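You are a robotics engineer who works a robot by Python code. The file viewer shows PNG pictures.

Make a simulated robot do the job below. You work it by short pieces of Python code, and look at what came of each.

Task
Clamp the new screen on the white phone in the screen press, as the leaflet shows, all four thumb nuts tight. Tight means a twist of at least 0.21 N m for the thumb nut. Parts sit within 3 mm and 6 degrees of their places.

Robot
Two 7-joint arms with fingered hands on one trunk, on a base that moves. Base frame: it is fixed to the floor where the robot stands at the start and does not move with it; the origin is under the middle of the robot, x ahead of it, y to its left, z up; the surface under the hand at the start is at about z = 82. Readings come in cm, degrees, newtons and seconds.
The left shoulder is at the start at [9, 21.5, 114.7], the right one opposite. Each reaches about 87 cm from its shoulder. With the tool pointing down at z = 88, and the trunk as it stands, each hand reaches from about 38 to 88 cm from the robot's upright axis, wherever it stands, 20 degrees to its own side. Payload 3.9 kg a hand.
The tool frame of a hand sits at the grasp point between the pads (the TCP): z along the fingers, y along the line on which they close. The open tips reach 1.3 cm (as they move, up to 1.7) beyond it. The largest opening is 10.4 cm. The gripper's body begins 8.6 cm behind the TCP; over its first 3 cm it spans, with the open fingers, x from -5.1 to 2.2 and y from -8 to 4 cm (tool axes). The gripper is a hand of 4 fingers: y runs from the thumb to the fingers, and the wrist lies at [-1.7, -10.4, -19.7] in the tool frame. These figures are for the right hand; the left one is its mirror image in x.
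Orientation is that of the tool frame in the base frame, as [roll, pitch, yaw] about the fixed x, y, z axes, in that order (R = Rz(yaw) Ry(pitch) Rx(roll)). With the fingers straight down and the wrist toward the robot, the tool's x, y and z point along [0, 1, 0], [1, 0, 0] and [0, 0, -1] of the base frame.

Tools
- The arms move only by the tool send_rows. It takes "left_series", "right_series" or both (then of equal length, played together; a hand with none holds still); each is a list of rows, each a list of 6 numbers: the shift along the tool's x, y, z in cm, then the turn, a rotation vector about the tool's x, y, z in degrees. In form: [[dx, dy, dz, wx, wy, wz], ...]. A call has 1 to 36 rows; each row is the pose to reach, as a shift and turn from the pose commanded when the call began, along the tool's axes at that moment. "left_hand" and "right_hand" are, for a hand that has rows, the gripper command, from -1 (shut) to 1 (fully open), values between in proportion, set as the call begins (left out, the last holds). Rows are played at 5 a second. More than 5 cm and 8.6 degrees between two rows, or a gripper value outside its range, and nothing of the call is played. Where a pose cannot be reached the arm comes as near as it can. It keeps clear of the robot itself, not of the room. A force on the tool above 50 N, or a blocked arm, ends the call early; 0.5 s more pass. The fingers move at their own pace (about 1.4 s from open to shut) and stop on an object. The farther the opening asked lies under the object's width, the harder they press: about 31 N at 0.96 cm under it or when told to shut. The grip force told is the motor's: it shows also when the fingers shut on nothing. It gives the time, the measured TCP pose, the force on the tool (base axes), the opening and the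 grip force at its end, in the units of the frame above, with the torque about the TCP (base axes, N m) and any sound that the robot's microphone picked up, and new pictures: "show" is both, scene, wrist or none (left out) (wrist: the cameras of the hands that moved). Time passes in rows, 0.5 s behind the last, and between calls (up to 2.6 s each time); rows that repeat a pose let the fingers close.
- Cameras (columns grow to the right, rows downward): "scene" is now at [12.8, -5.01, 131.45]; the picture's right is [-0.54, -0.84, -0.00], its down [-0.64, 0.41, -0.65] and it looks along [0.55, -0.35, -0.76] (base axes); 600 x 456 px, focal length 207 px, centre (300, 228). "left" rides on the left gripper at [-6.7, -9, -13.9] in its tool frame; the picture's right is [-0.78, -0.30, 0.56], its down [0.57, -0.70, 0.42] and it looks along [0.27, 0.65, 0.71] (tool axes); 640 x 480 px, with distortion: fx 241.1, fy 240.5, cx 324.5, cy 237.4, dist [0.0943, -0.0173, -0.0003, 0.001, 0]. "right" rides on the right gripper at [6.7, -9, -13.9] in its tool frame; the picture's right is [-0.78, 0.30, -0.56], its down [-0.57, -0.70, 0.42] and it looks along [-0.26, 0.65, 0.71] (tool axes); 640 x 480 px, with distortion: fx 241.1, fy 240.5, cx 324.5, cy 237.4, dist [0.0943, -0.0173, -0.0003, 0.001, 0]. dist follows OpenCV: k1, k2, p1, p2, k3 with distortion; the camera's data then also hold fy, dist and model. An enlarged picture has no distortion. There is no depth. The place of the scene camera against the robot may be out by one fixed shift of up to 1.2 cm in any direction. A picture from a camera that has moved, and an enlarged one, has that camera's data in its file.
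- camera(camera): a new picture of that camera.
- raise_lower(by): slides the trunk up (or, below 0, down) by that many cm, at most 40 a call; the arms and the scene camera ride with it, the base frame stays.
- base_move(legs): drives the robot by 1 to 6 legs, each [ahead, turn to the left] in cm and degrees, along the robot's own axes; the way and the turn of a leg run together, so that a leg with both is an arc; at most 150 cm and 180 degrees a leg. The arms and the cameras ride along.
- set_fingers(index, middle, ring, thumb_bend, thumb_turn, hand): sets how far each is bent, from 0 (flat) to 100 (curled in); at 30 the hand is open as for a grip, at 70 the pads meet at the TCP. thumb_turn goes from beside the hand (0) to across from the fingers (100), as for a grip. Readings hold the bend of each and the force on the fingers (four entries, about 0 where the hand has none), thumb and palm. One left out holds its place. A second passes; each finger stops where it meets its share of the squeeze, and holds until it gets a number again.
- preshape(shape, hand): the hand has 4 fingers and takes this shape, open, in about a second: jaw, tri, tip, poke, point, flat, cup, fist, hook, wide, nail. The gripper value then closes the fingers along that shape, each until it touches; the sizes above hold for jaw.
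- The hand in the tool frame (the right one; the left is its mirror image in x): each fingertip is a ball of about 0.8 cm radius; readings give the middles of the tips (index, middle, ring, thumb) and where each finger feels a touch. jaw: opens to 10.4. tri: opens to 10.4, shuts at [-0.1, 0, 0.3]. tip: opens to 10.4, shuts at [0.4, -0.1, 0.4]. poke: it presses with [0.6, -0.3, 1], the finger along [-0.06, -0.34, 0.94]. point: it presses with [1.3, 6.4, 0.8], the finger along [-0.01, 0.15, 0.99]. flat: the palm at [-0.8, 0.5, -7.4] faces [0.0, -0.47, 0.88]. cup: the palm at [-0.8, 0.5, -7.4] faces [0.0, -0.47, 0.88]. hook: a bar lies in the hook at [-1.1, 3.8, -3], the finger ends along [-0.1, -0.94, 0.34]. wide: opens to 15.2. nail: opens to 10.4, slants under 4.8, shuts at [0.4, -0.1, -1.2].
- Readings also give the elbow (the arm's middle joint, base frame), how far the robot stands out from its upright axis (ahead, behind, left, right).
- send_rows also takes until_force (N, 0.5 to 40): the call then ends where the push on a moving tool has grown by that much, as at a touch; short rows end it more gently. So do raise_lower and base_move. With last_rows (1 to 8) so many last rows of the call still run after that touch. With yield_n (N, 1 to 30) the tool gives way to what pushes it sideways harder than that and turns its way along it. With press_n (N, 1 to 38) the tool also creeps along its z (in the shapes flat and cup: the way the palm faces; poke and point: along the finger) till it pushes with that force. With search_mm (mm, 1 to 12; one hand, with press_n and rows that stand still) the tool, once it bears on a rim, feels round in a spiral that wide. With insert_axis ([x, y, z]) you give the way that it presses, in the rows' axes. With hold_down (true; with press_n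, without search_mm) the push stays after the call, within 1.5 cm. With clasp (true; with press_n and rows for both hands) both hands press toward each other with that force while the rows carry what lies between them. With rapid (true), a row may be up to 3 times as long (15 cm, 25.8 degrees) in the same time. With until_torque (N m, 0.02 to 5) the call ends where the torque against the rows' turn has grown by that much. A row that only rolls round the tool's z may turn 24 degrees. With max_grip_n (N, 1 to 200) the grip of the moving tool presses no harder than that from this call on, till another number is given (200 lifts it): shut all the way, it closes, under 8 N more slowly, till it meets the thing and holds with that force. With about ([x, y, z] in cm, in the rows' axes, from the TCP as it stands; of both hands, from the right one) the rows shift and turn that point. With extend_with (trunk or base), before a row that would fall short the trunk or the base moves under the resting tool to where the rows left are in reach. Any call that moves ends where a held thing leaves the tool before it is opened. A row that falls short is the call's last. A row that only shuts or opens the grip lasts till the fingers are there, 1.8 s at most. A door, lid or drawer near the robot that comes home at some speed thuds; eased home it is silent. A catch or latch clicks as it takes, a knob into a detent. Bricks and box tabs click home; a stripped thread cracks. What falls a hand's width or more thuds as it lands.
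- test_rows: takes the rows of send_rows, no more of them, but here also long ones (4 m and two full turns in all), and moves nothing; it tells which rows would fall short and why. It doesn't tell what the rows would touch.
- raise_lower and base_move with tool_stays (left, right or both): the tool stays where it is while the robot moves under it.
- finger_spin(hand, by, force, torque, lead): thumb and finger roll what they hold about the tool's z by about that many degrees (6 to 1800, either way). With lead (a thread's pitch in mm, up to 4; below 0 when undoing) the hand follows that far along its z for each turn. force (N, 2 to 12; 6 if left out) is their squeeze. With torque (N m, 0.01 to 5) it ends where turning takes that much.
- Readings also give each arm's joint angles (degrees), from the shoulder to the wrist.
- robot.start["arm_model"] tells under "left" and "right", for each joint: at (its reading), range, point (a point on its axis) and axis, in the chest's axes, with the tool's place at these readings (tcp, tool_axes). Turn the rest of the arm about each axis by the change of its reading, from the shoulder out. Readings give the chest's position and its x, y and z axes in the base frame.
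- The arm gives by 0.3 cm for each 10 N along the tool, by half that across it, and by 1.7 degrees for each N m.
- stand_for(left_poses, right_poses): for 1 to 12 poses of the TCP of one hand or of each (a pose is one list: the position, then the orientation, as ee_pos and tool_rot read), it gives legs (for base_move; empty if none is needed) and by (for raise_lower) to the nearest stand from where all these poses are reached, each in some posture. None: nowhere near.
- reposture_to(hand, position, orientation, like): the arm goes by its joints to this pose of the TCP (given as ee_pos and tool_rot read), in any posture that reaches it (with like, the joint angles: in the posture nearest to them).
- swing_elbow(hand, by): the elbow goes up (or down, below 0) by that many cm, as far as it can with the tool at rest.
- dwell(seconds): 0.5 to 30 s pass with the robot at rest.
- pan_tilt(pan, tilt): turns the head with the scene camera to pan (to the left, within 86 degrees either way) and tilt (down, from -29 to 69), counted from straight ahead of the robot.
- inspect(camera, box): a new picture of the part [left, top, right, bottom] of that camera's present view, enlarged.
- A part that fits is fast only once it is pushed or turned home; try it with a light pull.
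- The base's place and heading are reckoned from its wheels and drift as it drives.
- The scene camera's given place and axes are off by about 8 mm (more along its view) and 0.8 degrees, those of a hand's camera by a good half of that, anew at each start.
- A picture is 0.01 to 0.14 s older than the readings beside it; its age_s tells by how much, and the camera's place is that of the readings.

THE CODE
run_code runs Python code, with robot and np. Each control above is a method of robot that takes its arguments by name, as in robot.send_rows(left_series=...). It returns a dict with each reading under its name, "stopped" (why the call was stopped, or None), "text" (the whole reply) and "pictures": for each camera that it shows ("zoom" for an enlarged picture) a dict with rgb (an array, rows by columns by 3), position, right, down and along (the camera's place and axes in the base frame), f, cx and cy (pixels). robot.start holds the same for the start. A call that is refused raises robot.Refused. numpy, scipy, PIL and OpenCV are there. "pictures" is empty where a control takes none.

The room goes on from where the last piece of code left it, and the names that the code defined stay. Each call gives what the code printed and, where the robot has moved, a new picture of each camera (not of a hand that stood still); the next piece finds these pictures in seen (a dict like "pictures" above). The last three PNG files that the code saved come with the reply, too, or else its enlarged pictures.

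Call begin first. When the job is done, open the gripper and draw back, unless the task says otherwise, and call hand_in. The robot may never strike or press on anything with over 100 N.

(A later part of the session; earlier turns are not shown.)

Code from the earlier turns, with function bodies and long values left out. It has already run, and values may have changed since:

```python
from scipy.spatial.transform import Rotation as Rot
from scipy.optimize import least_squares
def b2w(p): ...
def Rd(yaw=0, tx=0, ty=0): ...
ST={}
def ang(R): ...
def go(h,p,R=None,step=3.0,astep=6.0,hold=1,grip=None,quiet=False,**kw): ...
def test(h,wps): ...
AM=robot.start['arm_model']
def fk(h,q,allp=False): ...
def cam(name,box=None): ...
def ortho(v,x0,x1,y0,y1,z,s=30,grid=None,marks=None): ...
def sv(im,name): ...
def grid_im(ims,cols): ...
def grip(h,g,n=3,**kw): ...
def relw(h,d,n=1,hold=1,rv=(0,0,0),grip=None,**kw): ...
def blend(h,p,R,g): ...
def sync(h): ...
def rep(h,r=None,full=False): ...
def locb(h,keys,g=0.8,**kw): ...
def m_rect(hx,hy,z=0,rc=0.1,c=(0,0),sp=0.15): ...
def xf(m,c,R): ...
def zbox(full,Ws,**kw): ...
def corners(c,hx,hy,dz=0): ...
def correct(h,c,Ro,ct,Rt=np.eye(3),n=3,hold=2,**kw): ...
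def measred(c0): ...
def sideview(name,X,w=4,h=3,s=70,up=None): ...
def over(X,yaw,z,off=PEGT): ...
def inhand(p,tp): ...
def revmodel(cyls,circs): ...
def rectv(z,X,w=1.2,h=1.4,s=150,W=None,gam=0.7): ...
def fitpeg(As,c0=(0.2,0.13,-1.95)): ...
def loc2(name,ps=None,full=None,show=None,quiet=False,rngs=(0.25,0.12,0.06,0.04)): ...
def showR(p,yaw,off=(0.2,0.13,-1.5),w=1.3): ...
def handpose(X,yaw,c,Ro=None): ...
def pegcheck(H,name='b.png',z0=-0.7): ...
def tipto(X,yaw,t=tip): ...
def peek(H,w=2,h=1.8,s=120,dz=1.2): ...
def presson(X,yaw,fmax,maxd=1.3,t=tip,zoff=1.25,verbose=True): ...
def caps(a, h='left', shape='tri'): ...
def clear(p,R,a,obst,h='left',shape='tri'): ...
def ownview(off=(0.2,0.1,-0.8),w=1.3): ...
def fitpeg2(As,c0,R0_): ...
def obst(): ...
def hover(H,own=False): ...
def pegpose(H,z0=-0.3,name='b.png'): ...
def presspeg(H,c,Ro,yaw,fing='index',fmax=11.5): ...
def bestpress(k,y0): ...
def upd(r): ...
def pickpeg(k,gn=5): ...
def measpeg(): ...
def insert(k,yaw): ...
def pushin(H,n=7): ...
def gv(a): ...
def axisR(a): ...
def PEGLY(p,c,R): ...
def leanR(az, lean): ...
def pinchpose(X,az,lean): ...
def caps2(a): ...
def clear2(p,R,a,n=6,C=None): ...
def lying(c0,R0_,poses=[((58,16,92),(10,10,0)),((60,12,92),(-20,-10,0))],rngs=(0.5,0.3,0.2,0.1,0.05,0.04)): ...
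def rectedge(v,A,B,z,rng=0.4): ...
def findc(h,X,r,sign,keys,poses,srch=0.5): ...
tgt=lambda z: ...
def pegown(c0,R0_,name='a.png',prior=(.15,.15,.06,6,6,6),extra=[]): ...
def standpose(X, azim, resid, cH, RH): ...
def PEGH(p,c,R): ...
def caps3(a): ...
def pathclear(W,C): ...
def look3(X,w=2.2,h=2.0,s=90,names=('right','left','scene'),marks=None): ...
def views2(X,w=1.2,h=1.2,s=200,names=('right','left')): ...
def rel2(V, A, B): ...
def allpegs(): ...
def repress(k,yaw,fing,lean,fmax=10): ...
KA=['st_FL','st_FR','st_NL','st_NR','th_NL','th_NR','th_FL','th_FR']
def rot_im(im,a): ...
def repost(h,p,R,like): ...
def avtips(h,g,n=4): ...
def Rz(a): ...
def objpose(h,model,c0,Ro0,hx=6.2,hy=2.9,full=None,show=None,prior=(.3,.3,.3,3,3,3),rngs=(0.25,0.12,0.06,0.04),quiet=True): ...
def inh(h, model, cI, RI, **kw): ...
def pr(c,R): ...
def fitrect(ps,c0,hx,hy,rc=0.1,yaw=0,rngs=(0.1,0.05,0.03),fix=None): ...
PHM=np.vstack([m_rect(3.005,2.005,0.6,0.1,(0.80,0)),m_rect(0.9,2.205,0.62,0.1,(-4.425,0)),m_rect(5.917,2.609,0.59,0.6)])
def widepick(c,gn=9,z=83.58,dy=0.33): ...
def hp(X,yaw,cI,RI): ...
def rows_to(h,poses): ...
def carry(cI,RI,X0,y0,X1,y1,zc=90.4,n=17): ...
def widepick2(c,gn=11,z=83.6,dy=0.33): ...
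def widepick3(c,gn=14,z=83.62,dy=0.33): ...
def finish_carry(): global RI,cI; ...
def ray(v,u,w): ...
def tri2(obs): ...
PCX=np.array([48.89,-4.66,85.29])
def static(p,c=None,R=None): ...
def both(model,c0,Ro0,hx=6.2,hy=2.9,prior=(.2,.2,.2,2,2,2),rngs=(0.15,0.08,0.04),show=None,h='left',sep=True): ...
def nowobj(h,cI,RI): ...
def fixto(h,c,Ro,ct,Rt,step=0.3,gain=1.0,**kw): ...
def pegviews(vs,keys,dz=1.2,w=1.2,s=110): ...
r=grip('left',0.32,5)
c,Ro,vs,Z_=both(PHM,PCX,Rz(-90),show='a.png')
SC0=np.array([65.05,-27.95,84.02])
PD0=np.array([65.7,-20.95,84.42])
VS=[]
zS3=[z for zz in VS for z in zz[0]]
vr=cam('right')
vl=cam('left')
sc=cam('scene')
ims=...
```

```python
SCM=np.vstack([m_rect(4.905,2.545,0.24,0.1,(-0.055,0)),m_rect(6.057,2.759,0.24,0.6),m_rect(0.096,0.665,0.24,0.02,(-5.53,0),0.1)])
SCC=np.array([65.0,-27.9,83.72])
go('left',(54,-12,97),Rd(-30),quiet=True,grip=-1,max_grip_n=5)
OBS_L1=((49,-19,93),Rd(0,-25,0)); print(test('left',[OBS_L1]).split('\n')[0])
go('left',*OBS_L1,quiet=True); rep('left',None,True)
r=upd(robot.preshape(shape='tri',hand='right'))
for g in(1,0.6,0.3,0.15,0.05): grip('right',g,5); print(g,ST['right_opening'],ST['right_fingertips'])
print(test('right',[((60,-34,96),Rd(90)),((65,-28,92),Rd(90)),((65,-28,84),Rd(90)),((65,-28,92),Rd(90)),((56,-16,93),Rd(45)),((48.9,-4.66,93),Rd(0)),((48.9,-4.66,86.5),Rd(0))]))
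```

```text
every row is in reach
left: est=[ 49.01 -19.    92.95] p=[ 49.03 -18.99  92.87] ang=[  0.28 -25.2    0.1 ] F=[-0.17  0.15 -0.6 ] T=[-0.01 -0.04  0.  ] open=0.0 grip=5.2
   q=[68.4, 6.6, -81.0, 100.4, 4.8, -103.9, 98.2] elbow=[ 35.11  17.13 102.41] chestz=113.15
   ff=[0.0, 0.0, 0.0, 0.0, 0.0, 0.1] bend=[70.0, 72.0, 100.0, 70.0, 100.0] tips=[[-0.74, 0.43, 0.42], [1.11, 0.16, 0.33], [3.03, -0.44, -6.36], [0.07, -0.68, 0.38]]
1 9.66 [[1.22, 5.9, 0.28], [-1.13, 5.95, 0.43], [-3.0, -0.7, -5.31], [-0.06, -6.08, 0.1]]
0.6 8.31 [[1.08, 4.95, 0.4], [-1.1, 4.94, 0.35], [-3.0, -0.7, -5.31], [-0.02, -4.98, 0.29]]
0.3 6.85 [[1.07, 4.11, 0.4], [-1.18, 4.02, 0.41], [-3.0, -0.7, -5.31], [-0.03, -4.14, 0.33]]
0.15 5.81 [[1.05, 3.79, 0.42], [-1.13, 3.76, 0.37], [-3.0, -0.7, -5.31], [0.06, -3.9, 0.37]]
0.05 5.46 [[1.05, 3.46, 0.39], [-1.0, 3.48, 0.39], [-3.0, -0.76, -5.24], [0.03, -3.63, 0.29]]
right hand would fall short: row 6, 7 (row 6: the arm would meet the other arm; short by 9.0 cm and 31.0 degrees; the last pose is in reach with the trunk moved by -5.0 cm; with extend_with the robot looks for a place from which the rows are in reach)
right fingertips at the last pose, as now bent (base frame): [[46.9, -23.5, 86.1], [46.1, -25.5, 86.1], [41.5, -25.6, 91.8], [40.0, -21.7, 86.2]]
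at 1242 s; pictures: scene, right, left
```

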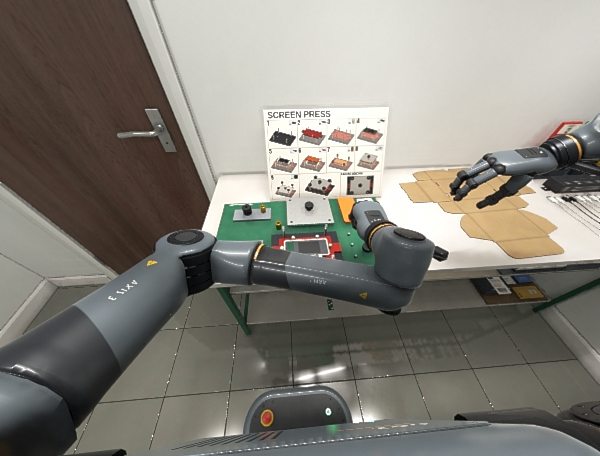

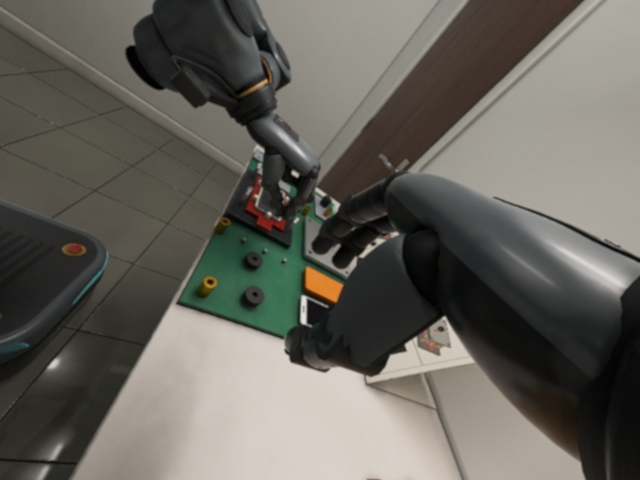

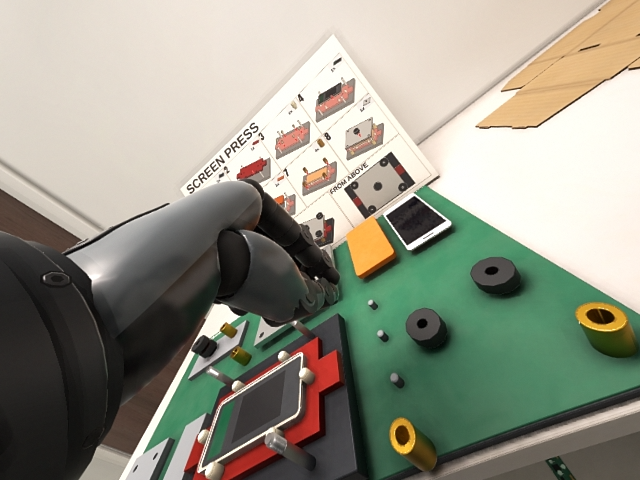

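```python
print(AM['right']['range'])
def trace(h,wps,q=None):
    q=np.array(ST[h+'_joint angles']) if q is None else q; cz=ST['chest position'][2]; rg=np.array(AM[h]['range']); mid=rg.mean(1); half=(rg[:,1]-rg[:,0])/2
    for p,R in wps:
        pc=np.array(p,float)-[0,0,cz]; qp=q.copy()
        def f(q):
            a,b=fk(h,q); return np.r_[a-pc,Rot.from_matrix(b.T@R).as_rotvec()*30,0.1*((q-mid)/half)**5,0.002*(q-qp)]
        s=least_squares(f,np.clip(q,rg[:,0]+.5,rg[:,1]-.5),bounds=(rg[:,0],rg[:,1])); q=s.x
        print('  ',np.round(p),ang(R).round(),'err',round(np.linalg.norm(s.fun[:6]),2),'margin',round(np.min(np.minimum(q-rg[:,0],rg[:,1]-q))),q.round())
    return q
trace('right',[((60,-34,96),Rd(90)),((65,-28,84),Rd(90)),((60,-22,93),Rd(65)),((56,-16,93),Rd(45)),((52,-10,93),Rd(20)),((48.9,-4.66,93),Rd(0)),((48.9,-4.66,86.5),Rd(0))])
```

```text
[[-66.0, 170.0], [-23.0, 147.0], [-147.0, 147.0], [2.0, 144.0], [-164.0, 164.0], [-115.0, 115.0], [-172.0, 172.0]]
   [ 60 -34  96] [90.  0.  0.] err 0.0 margin 19 [ 53.  64. -29.  73. 110. -96. -70.]
   [ 65 -28  84] [90.  0.  0.] err 0.0 margin 29 [ 56.  48. -39.  57. 101. -86. -78.]
   [ 60 -22  93] [65.  0.  0.] err 0.0 margin 44 [ 44.  64. -31. 100.  95. -71. -29.]
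   [ 56 -16  93] [45.  0.  0.] err 0.0 margin 24 [ 37.  64. -32. 120.  71. -67.   9.]
   [ 52 -10  93] [20.  0.  0.] err 0.0 margin 12 [ 37.  55. -40. 132.  42. -82.  49.]
   [49. -5. 93.] [0. 0. 0.] err 0.0 margin 11 [  46.   44.  -53.  133.   30. -101.   77.]
   [49. -5. 86.] [0. 0. 0.] err 0.0 margin 14 [ 42.  46. -61. 130.  22. -93.  80.]
at 1242 s; pictures: none, as the robot has not moved
```

```python
RD=Rd(90,0,-3.5); tipd=np.array([0.05,5.92,1.16])
def tp_(X,R,t): return np.array(X,float)-R@t,R
go('right',(58,-38,98),Rd(90),quiet=True,grip=1)
go('right',*tp_((65,-27.5,88),RD,tipd),quiet=True)
go('right',*tp_((65,-27.5,84.7),RD,tipd),quiet=True,step=0.8,until_force=2)
KL=['st_FR','st_NR','n3','n4','sp3','sp4','th_NR']
vl=loc2('left')
def lview(X,w=3,h=2.2,s=100,v=None):
    v=v or cam('left'); X=np.array(X,float); return rectv(zbox(v,corners(X-[0,0,h],w*.8,w*.8,2*h),pad=0,minw=30),X,w,h,s)
sv(lview((65,-27,84.5),4.5,2.5,100,vl),'a.png')
```

```text
loc2 left adj [ 0.08  0.04 -0.03 -0.07  0.02 -0.01] inl 1550 / 2219 [ 49.03 -18.96  92.94] [  0.09 -25.1   -0.01]
at 1248 s; pictures: scene, right, a.png
```

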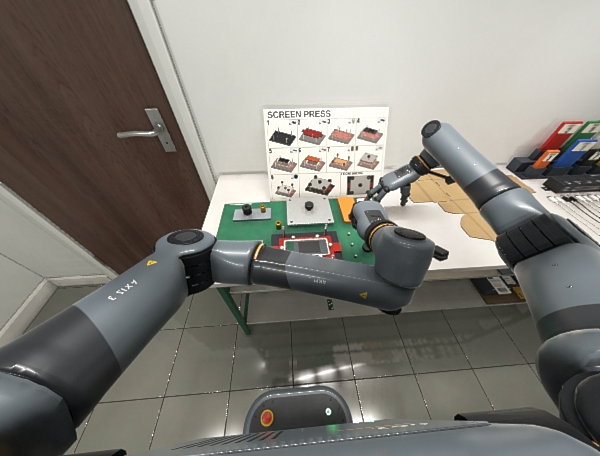

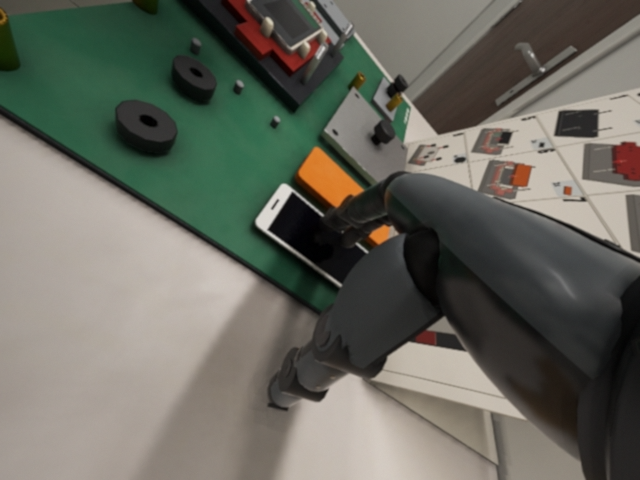

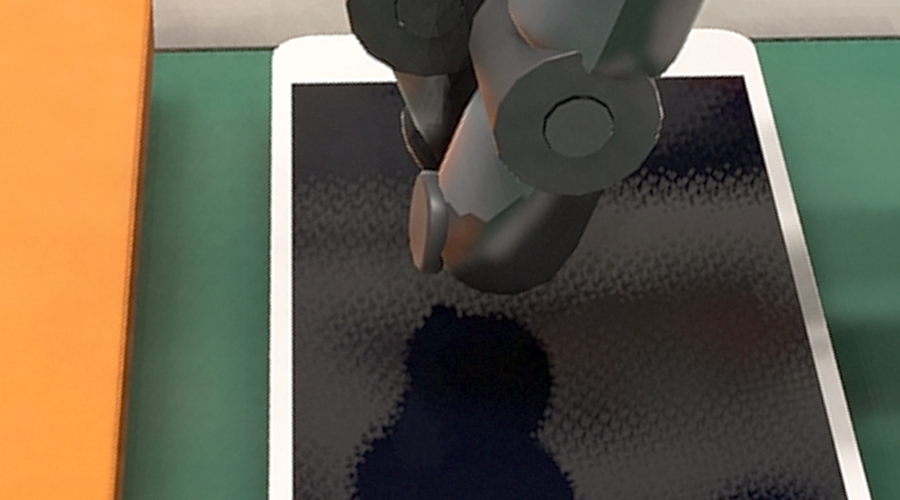

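```python
def scr(c0,Ro0=np.eye(3),v=None,prior=(.5,.5,.05,.3,.3,4),**kw):
    v=v or loc2('left',quiet=True); c,Ro,_=objpose('left',SCM,np.array(c0,float),Ro0,full=v,prior=prior,quiet=False,**kw); return c,Ro
c,Ro=scr(SCC)
r=relw('right',(0,0,-1.0),16,0,until_force=1.2); rep('right',r)
r=relw('right',(0,0,-0.04),1,3); print(ST['right_mean force'],ST.get('right_touch'),ST['right_finger forces'])
r=relw('right',(0,-0.45,0),6,2); print(ST['right_mean force'],ST.get('right_touch'),ST['right_finger forces'])
c,Ro=scr(c+[0,-0.3,0],Ro,rngs=(0.35,0.2,0.1,0.05))
sv(lview((65,-27,84.5),4.5,2.5,100),'a.png')
```

```text
fit [ 64.88 -27.95  83.74] rot [ 0.06 -0.01  0.03] inl 750 / 774 sd [0.01 0.   0.01 0.1  0.03 0.02]
right: est=[ 64.99 -33.42  84.94] p=[ 64.93 -33.43  84.94] ang=[90.1 -0.1 -3.3] F=[ 0.48 -0.12  0.1 ] T=[ 0.03  0.   -0.04] open=9.69 grip=0.1
   right_touch: [-, [-0.74, 6.32, 1.29], -, -] | stopped in row 15 (right hand): the force on the tool changed by as much as was asked; the commanded pose now lies on the row's line, as far along as the tool got
[0.16, 0.02, 0.37] None [0.0, 0.0, 0.1, 0.0, 0.0, 0.0]
[0.05, 0.21, 0.18] [None, [-0.68, 6.33, 1.18], None, None] [0.0, 0.5, 0.0, 0.1, 0.0, 0.1]
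  fit [ 64.89 -28.17  83.74] rot [ 0.04 -0.05  0.01] inl 471 / 550 sd [0.02 0.   0.01 0.12 0.04 0.03]
at 1258 s; pictures: scene, right, a.png
```

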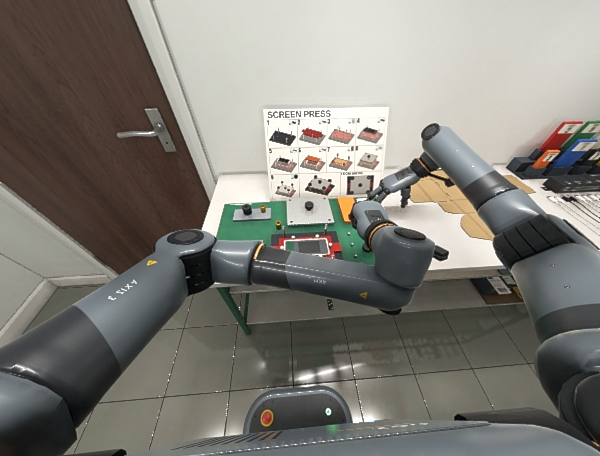

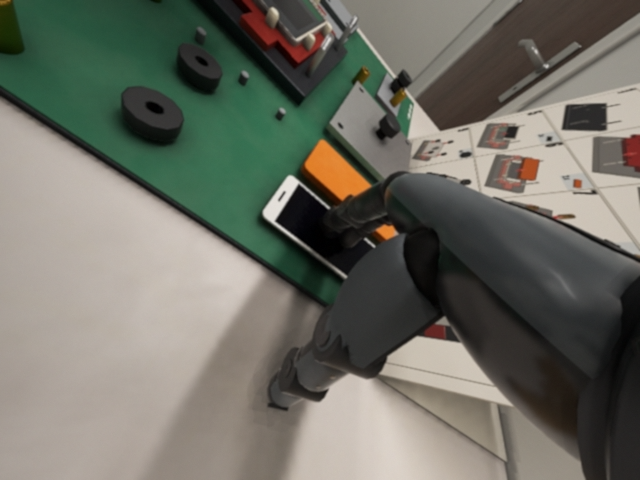

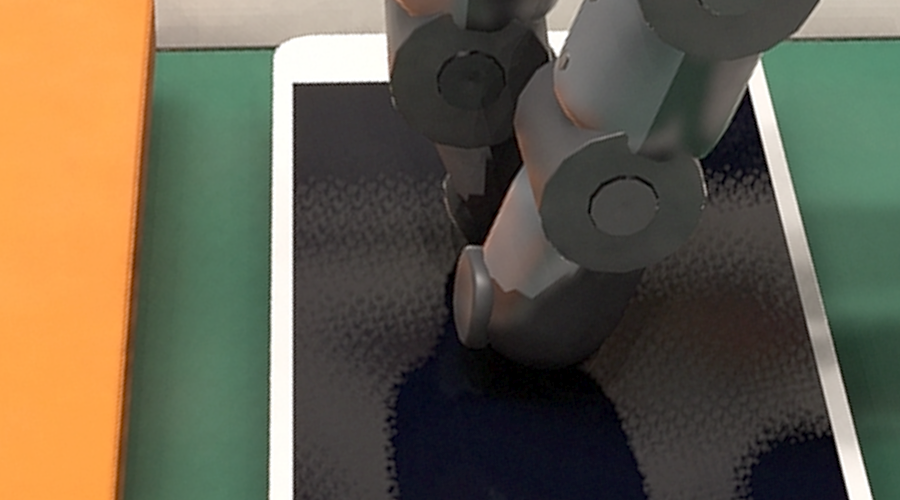

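```python
relw('right',(0,0,0.8),2,0)
RD=Rd(90,0,-12); tipi=np.array([1.22,5.9,0.28])
p,R=tp_((64.9,-27.4,83.96+0.82+0.35),RD,tipi); go('right',p+[0,0,0.4],R,quiet=True,step=0.7); go('right',p,R,quiet=True)
r=relw('right',(0,0,-0.7),14,0,until_force=1.2); rep('right',r)
for i in range(4):
    r=relw('right',(0,0,-0.06),1,3); print(ST['right_mean force'],ST.get('right_touch'),ST['right_finger forces'])
    if ST['right_mean force'][2]>1.6: break
r=relw('right',(0,-0.45,0),6,2); print(ST['right_mean force'],ST.get('right_touch'),ST['right_finger forces'])
sv(lview((65,-27,84.5),4.5,2.5,100),'a.png')
```

```text
right: est=[ 66.04 -33.3   84.96] p=[ 66.11 -33.29  84.95] ang=[ 89.71  -0.1  -12.4 ] F=[-0.52 -1.09  0.8 ] T=[0.06 0.02 0.03] open=9.6 grip=0.0
   right_touch: [[1.42, 5.89, 0.91], -, -, -]
[-0.03, -0.27, 1.97] [[1.39, 5.91, 0.89], None, None, None] [1.5, 0.0, 0.1, 0.0, 0.0, 0.1]
[0.36, -0.1, 1.06] [[1.4, 6.06, 0.88], None, None, None] [1.0, 0.1, 0.0, 0.0, 0.0, 0.1]
at 1268 s; pictures: scene, right, a.png
```

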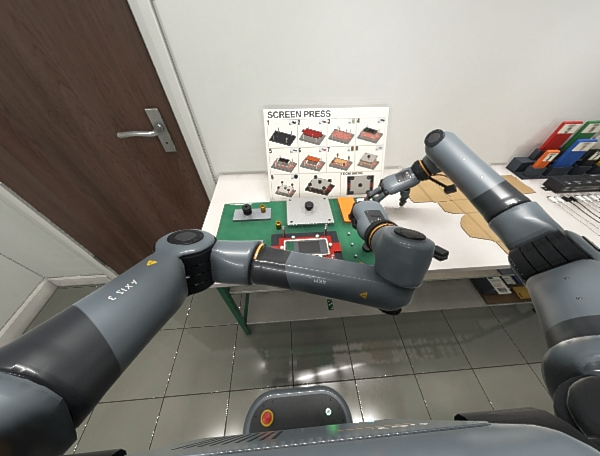

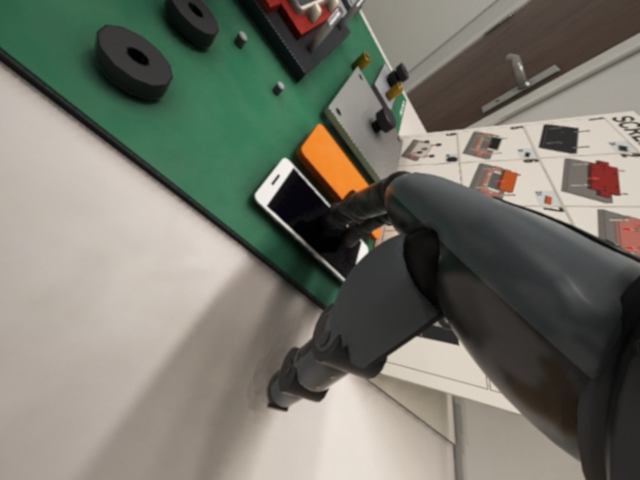

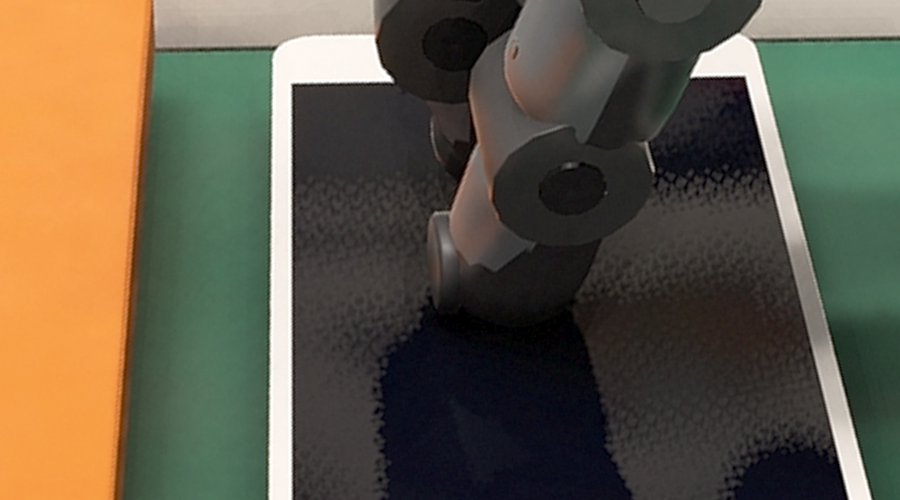

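```python
relw('right',(0,0.0,0.5),2,0); relw('right',(0,0.75,0.0),2,0); relw('right',(0,0,-0.5),4,1)
for i in range(6):
    r=relw('right',(0,0,-0.1),1,3); print(b2w(ST['right_mean force']),ST.get('right_touch'),ST['right_finger forces'],ST['right_fingertips'][0])
    if ST['right_mean force'][2]>3.5: break
ims=[]
for i in range(3):
    r=relw('right',(0,-0.25,0),3,3); print(b2w(ST['right_mean force']),ST.get('right_touch'),ST['right_finger forces'],ST['right_fingertips'][0]); ims.append(lview((65,-27,84.5),4.5,1.4,100))
sv(np.vstack(ims),'a.png')
```

```text
[ 0.26 -0.24  2.25] [[1.38, 5.85, 0.92], None, None, None] [2.1, 0.0, 0.1, 0.1, 0.0, 0.0] [1.21, 5.88, 0.34]
[ 0.18 -0.58  3.49] [[1.33, 5.91, 0.8], None, None, None] [3.5, 0.1, 0.0, 0.0, 0.1, 0.0] [1.21, 5.88, 0.34]
[ 0.5  -0.49  3.67] [[1.29, 5.88, 0.85], None, None, None] [4.0, 0.0, 0.0, 0.1, 0.0, 0.1] [1.21, 5.88, 0.34]
[0.22 0.47 3.89] [[1.32, 5.85, 0.85], None, None, None] [4.2, 0.0, 0.0, 0.0, 0.1, 0.0] [1.22, 5.79, 0.33]
[0.24 0.37 3.46] [[1.37, 5.96, 0.78], [-0.76, 6.26, 1.17], None, None] [3.3, 0.4, 0.1, 0.1, 0.0, 0.1] [1.2, 5.97, 0.2]
[0.11 0.66 3.7 ] [[1.34, 6.04, 0.85], [-0.67, 6.36, 1.13], None, None] [1.8, 1.8, 0.0, 0.0, 0.0, 0.1] [1.26, 6.05, 0.18]
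at 1281 s; pictures: scene, right, a.png
```

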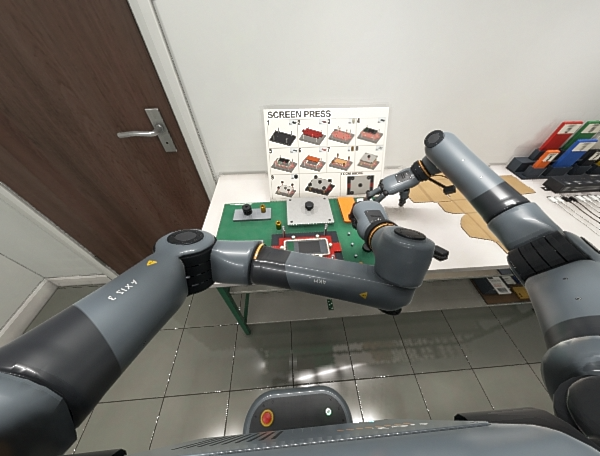

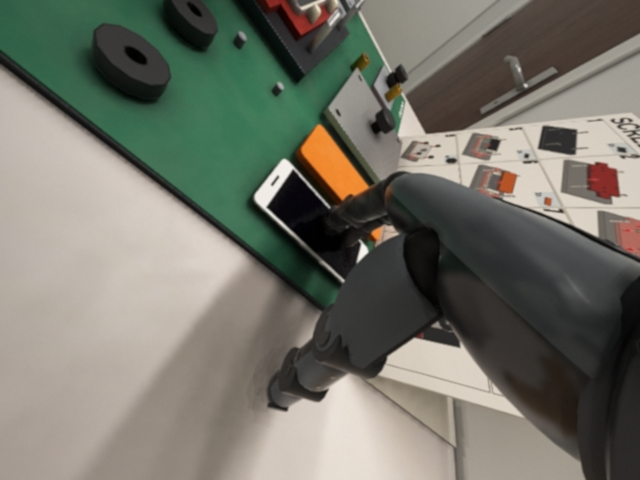

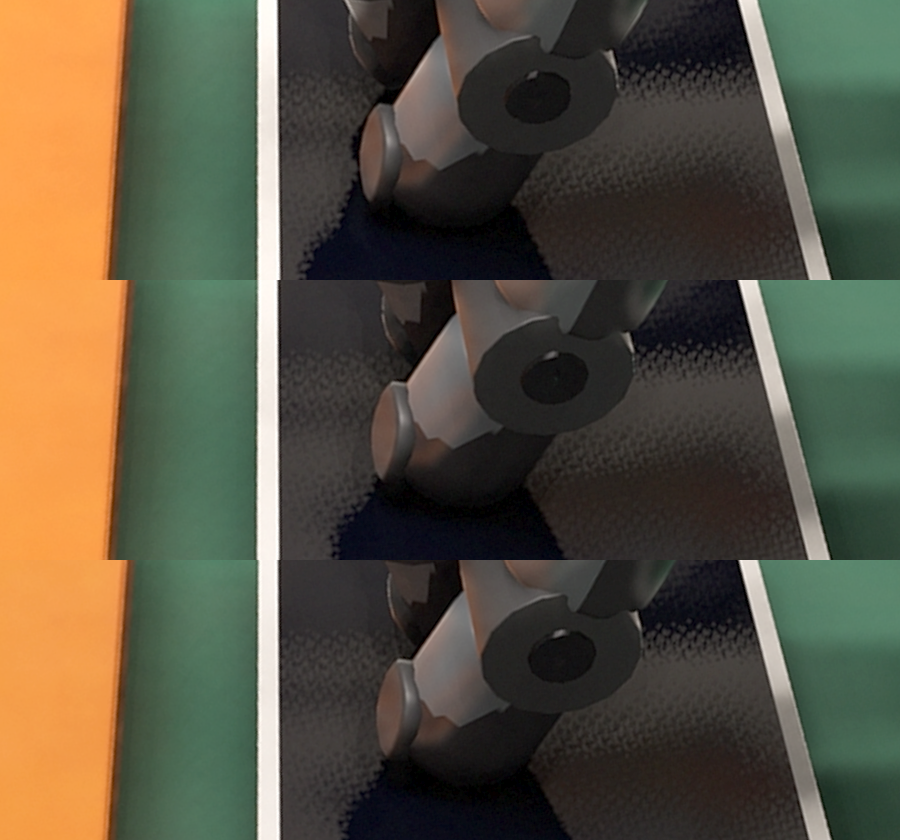

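```python
relw('right',(0,0,0.5),2,0); relw('right',(0,0,2),2,1); sync('right')
PDM=m_rect(6.154,2.831,0.745,0.7); PDC=np.array([65.69,-20.94,83.72])
go('right',(65.65,-24.85-4.95,87.2),Rd(90),quiet=True,grip=0.6,step=1.5)
r=go('right',(65.65,-24.85-4.95,85.27),Rd(90),step=0.25,until_force=1.5)
ims=[lview((65.5,-24,84.5),4.5,1.6,100)]
for i in range(3):
    r=relw('right',(0,0.35,0),4,2); print(b2w(ST['right_mean force']),ST.get('right_touch'),ST['right_finger forces']); ims.append(lview((65.5,-24,84.5),4.5,1.6,100))
sv(grid_im(ims,1),'a.png')
v=loc2('left',quiet=True); cP,RP,_=objpose('left',PDM,PDC+[0,0.7,0],np.eye(3),full=v,prior=(.5,.5,.05,.3,.3,4),quiet=False,rngs=(0.4,0.2,0.1,0.05))
```

```text
right: est=[ 65.65 -29.81  85.27] p=[ 65.62 -29.9   85.22] ang=[90.4  0.1  0.2] F=[ 0.5  0.1 -0.6] T=[-0.01  0.02  0.02] open=8.4 grip=0.1
[ 0.36 -0.36 -0.14] None [0.1, 0.1, 0.0, 0.0, 0.1, 0.0]
[-0.09 -1.36  0.81] [[0.74, 5.62, 0.85], [-1.07, 5.58, 0.78], None, None] [0.4, 0.5, 0.1, 0.0, 0.0, 0.1]
[ 0.77 -0.89  1.54] [None, [-1.12, 5.49, 0.88], None, None] [0.2, 1.2, 0.1, 0.1, 0.1, 0.0]
  fit [ 65.55 -20.39  83.68] rot [-0.07 -0.1   0.6 ] inl 348 / 362 sd [0.03 0.01 0.02 0.14 0.04 0.03]
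at 1292 s; pictures: scene, right, a.png
```

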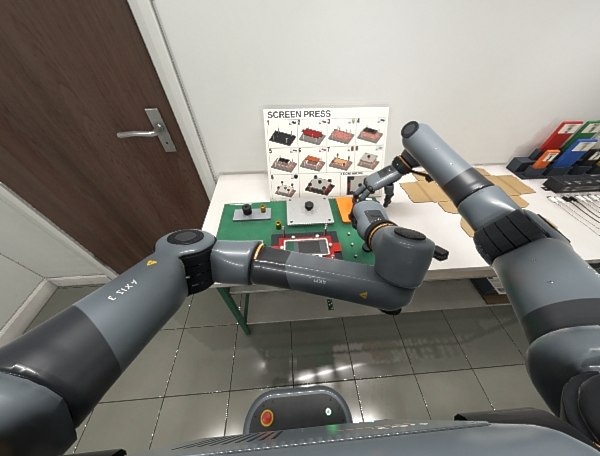

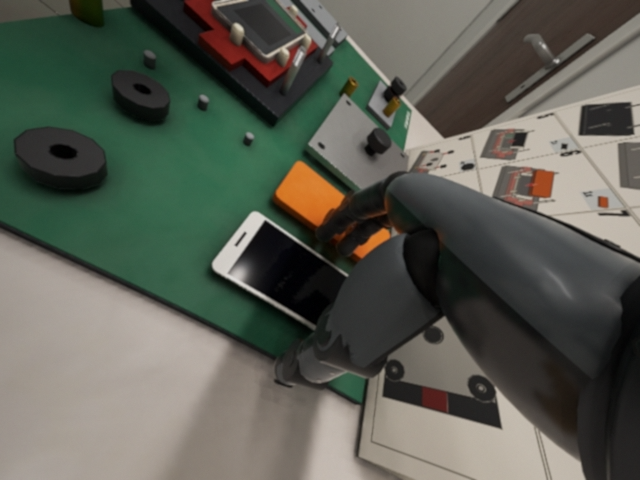

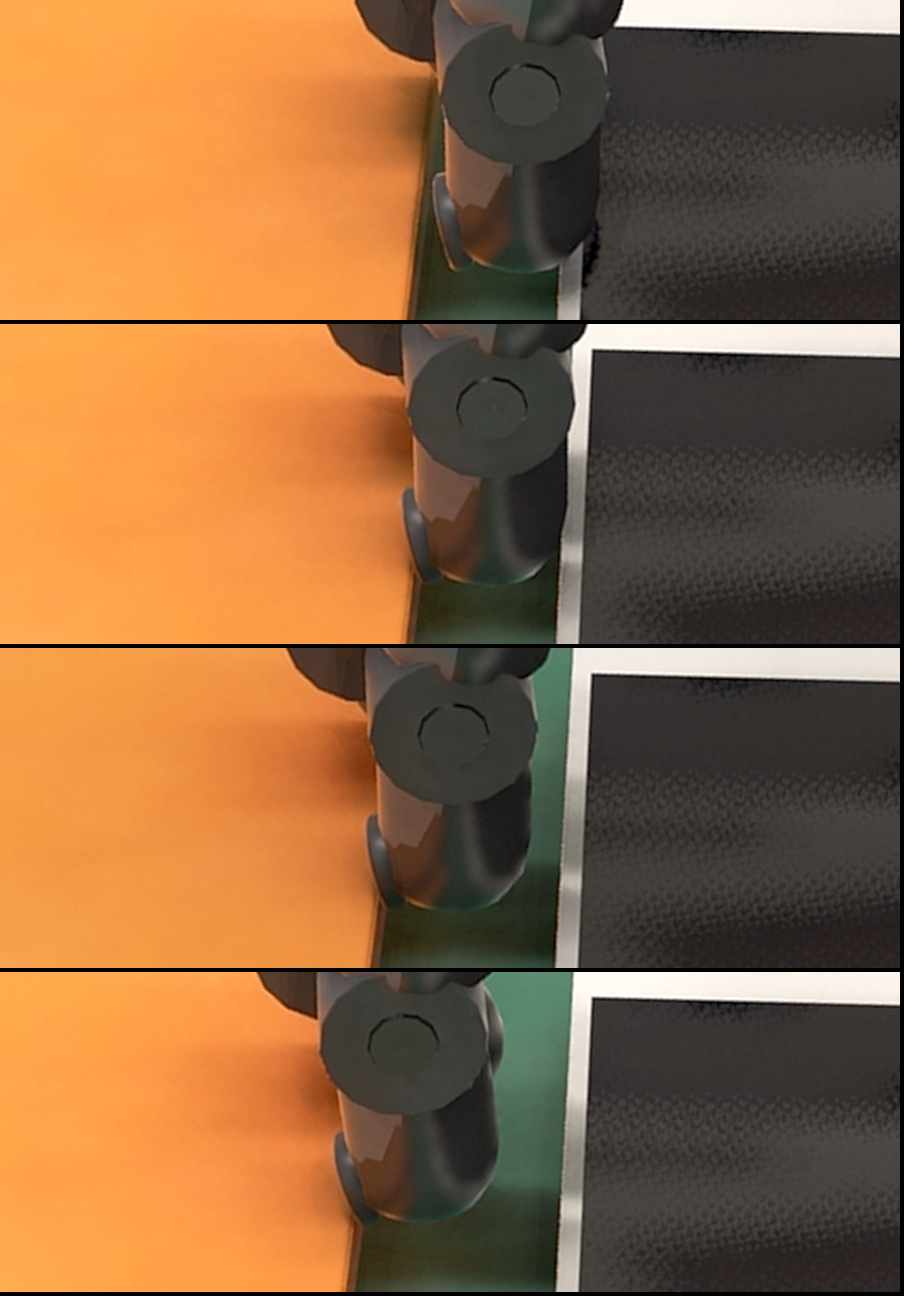

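```python
relw('right',(0,-0.4,0),2,0); r=relw('right',(0,0,-0.6),5,0,until_force=1.5); print(r['stopped'])
r=relw('right',(0,0.62,0),7,2); print(b2w(ST['right_mean force']),ST.get('right_touch'),ST['right_finger forces'])
relw('right',(0,-0.25,0),2,0); relw('right',(0,0,1.2),3,1)
v=loc2('left',quiet=True); cP,RP,_=objpose('left',PDM,cP+[0,0.35,0],RP,full=v,prior=(.5,.5,.05,.3,.3,4),quiet=False,rngs=(0.3,0.15,0.08,0.05))
go('right',(65.0,-27.9,86),Rd(90),quiet=True,grip=0.2,step=0.7,hold=4)
KR=['n3','n4','th_NR','st_FR','st_NR','sp3']
vr=loc2('right'); 
c,Ro=scr(SCC,v=v,rngs=(0.1,0.06,0.04)); cR,RoR,_=objpose('right',SCM,SCC,np.eye(3),full=vr,prior=(.5,.5,.05,.3,.3,4),quiet=False,rngs=(0.1,0.06,0.04),show='b.png')
print(ST['right_fingertips'])
sv(lview((65,-27.9,84.8),5.5,2.2,100),'a.png')
```

```text
stopped in row 5 (right hand): the force on the tool changed by as much as was asked; the commanded pose now lies on the row's line, as far along as the tool got
[ 0.02 -0.82  0.28] [None, [-1.03, 6.0, 0.43], None, None] [0.1, 1.0, 0.1, 0.0, 0.1, 0.0]
  fit [ 65.16 -19.82  83.92] rot [0.19 0.32 1.82] inl 398 / 415 sd [0.03 0.01 0.02 0.14 0.03 0.03]
  loc2 right adj [ 0.1  -0.05  0.14 -0.12 -0.08  0.05] inl 1052 / 1592 [ 65.04 -27.86  85.98] [89.76  0.12 -0.42]
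  fit [ 64.87 -27.95  83.73] rot [0.06 0.01 0.05] inl 834 / 834 sd [0.01 0.   0.01 0.08 0.02 0.02]
  fit [ 65.   -28.    83.73] rot [0.1  0.15 0.27] inl 447 / 509 sd [0.   0.01 0.02 0.13 0.15 0.08]
[[0.99, 3.96, 0.39], [-1.21, 3.89, 0.44], [-3.09, -0.79, -5.35], [-0.04, -3.99, 0.32]]
at 1300 s; pictures: scene, right, b.png, a.png
```

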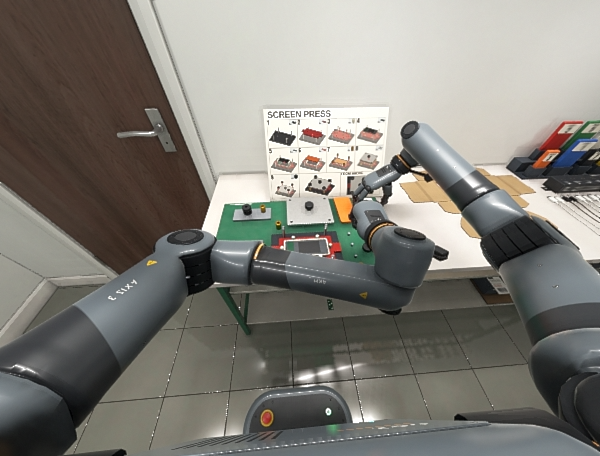

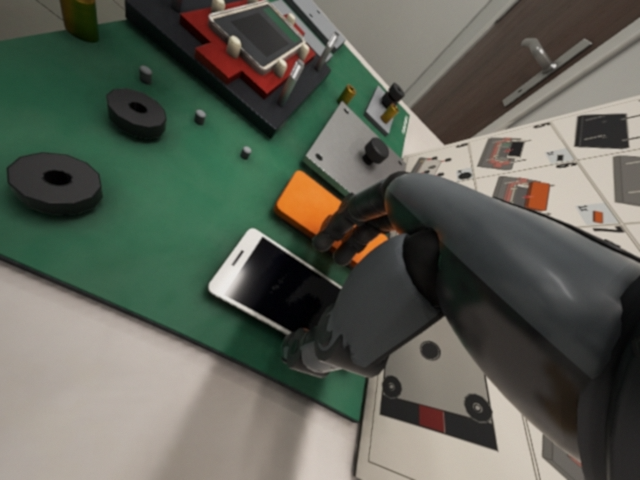

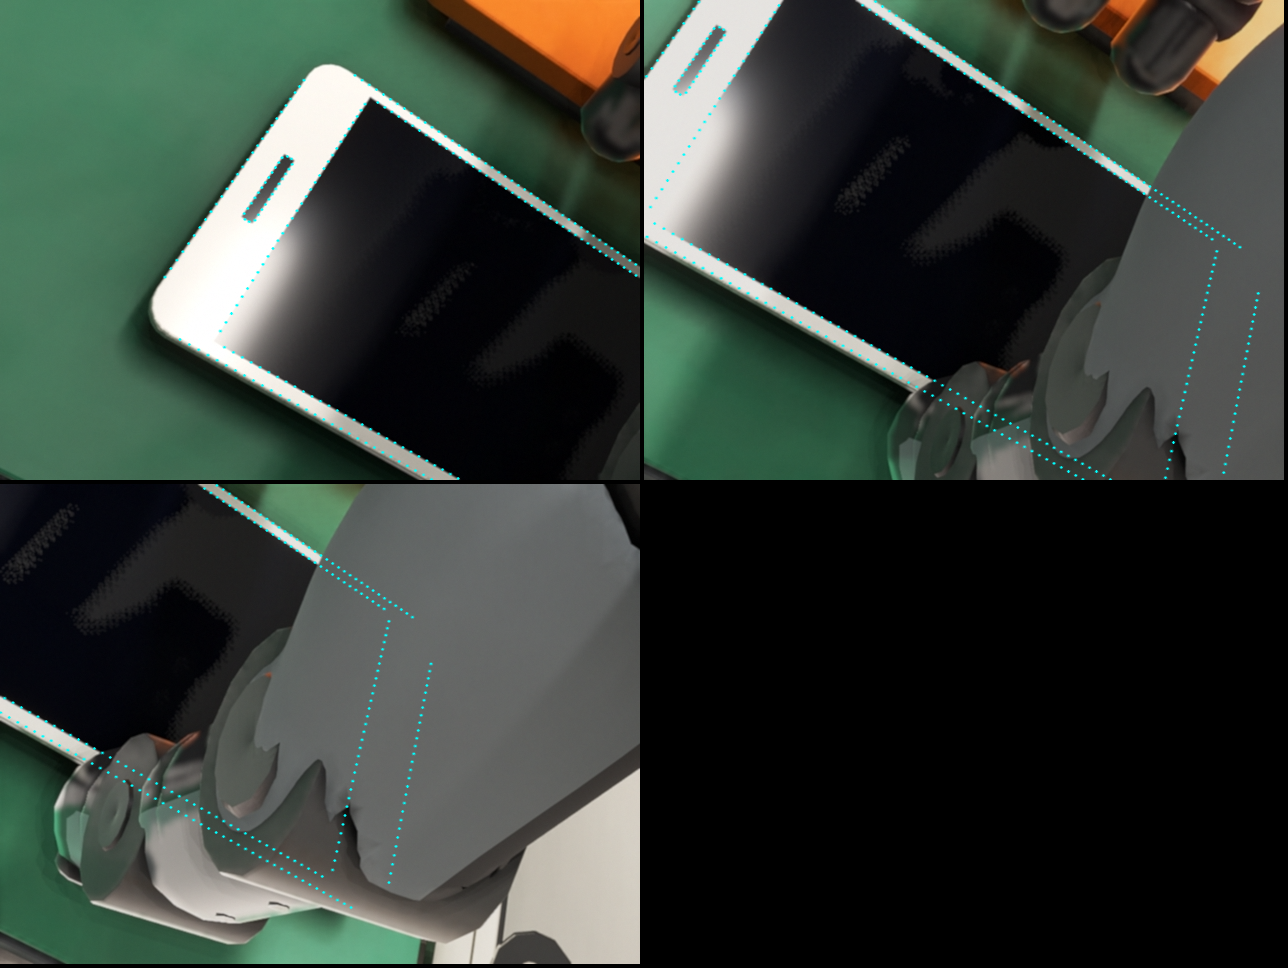

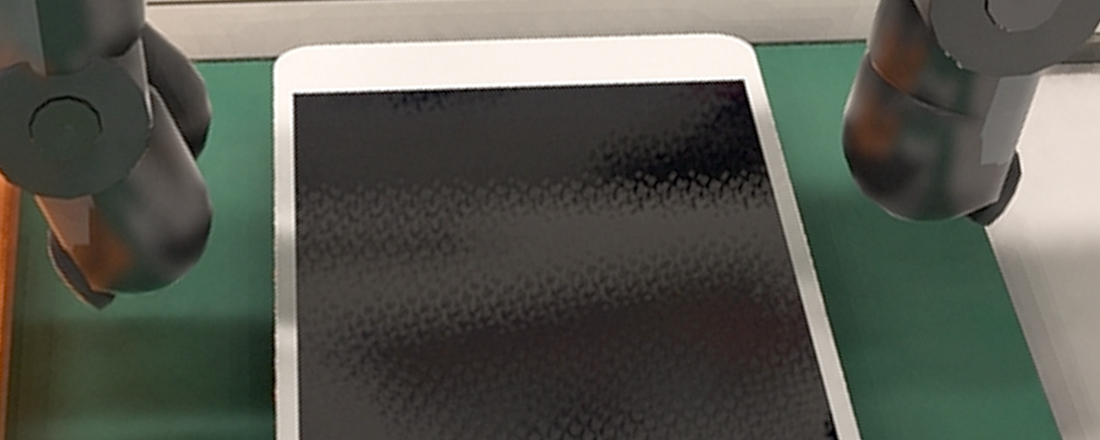

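```python
blend('right',*vr['true'],0.8)
go('right',(65.0,-27.95,84.8),Rd(90.1,-0.5),step=0.3,quiet=True,until_force=1.5)
r=relw('right',(0,0,-0.8),20,0,until_force=1.2); rep('right',r)
relw('right',(0,0,0.04),1,3); print(ST['right_mean force'],ST.get('right_touch'))
vr=loc2('right'); 
sv(lview((65,-27.9,84.0),5.5,1.8,100),'a.png')
```

```text
right: est=[ 65.   -27.95  84.29] p=[ 64.94 -28.04  84.29] ang=[89.8 -0.7  0.2] F=[0.63 0.05 0.7 ] T=[ 0.05 -0.01  0.  ] open=6.22 grip=0.2
   right_touch: [-, [-1.05, 5.42, 0.0], -, -] | stopped in row 12 (right hand): the force on the tool changed by as much as was asked; the commanded pose now lies on the row's line, as far along as the tool got
[-0.07, -0.33, 0.83] [None, [-1.06, 5.29, 0.04], None, None]
  loc2 right adj [ 0.02 -0.21  0.05 -0.21 -0.11 -0.08] inl 648 / 980 [ 65.02 -27.97  84.45] [89.8  -0.48  0.04]
at 1305 s; pictures: scene, right, a.png
```

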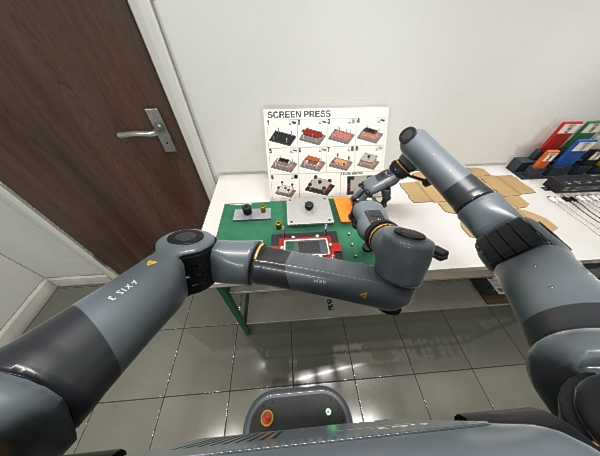

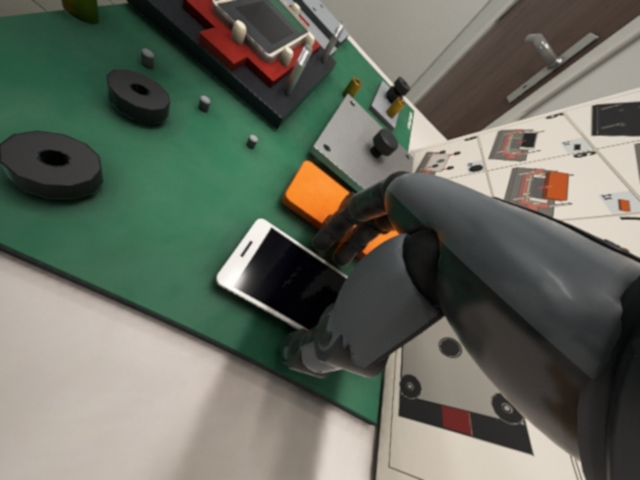

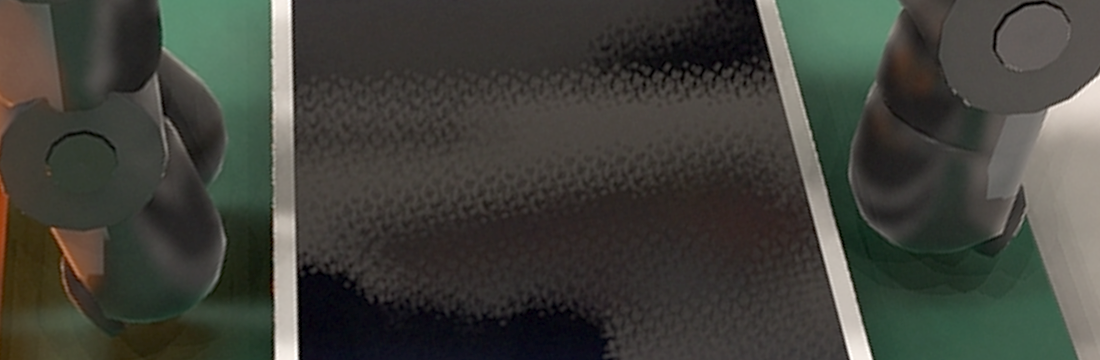

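```python
relw('right',(0,-0.12,0.1),2,0); grip('right',0.1,5); print(ST.get('right_touch'),ST['right_fingertips'],ST['right_opening'])
r=relw('right',(0,0,-0.5),14,0,until_force=1.2); rep('right',r)
relw('right',(0,0,0.04),1,3); print(ST['right_mean force'],ST.get('right_touch'))
vr=loc2('right'); 
v=loc2('left',quiet=True); cP,RP,_=objpose('left',PDM,np.array([65.55,-19.8,83.72]),RP,full=v,prior=(.5,.5,.01,.3,.3,4),quiet=False,rngs=(0.3,0.15,0.08,0.05),show='b.png')
sv(lview((65,-27.4,84.0),5.8,1.8,100),'a.png')
```

```text
None [[1.05, 3.62, 0.39], [-1.08, 3.7, 0.42], [-3.09, -0.79, -5.35], [-0.03, -3.78, 0.31]] 5.81
right: est=[ 64.99 -28.08  84.09] p=[ 65.03 -28.06  84.09] ang=[89.7 -0.8  0.2] F=[-0.21 -1.06  1.8 ] T=[ 0.07 -0.04 -0.03] open=5.76 grip=0.1
   right_touch: [-, [-1.17, 5.51, -0.23], -, -] | stopped in row 12 (right hand): the force on the tool changed by as much as was asked; the commanded pose now lies on the row's line, as far along as the tool got
[0.31, -0.1, 0.02] None
  loc2 right adj [ 0.04 -0.14  0.08 -0.13 -0.14 -0.03] inl 633 / 940 [ 65.04 -28.18  84.25] [89.79 -0.38  0.2 ]
  fit [ 65.45 -19.74  83.74] rot [0.98 0.15 2.01] inl 298 / 390 sd [0.02 0.   0.01 0.17 0.05 0.04]
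at 1311 s; pictures: scene, right, b.png, a.png
```

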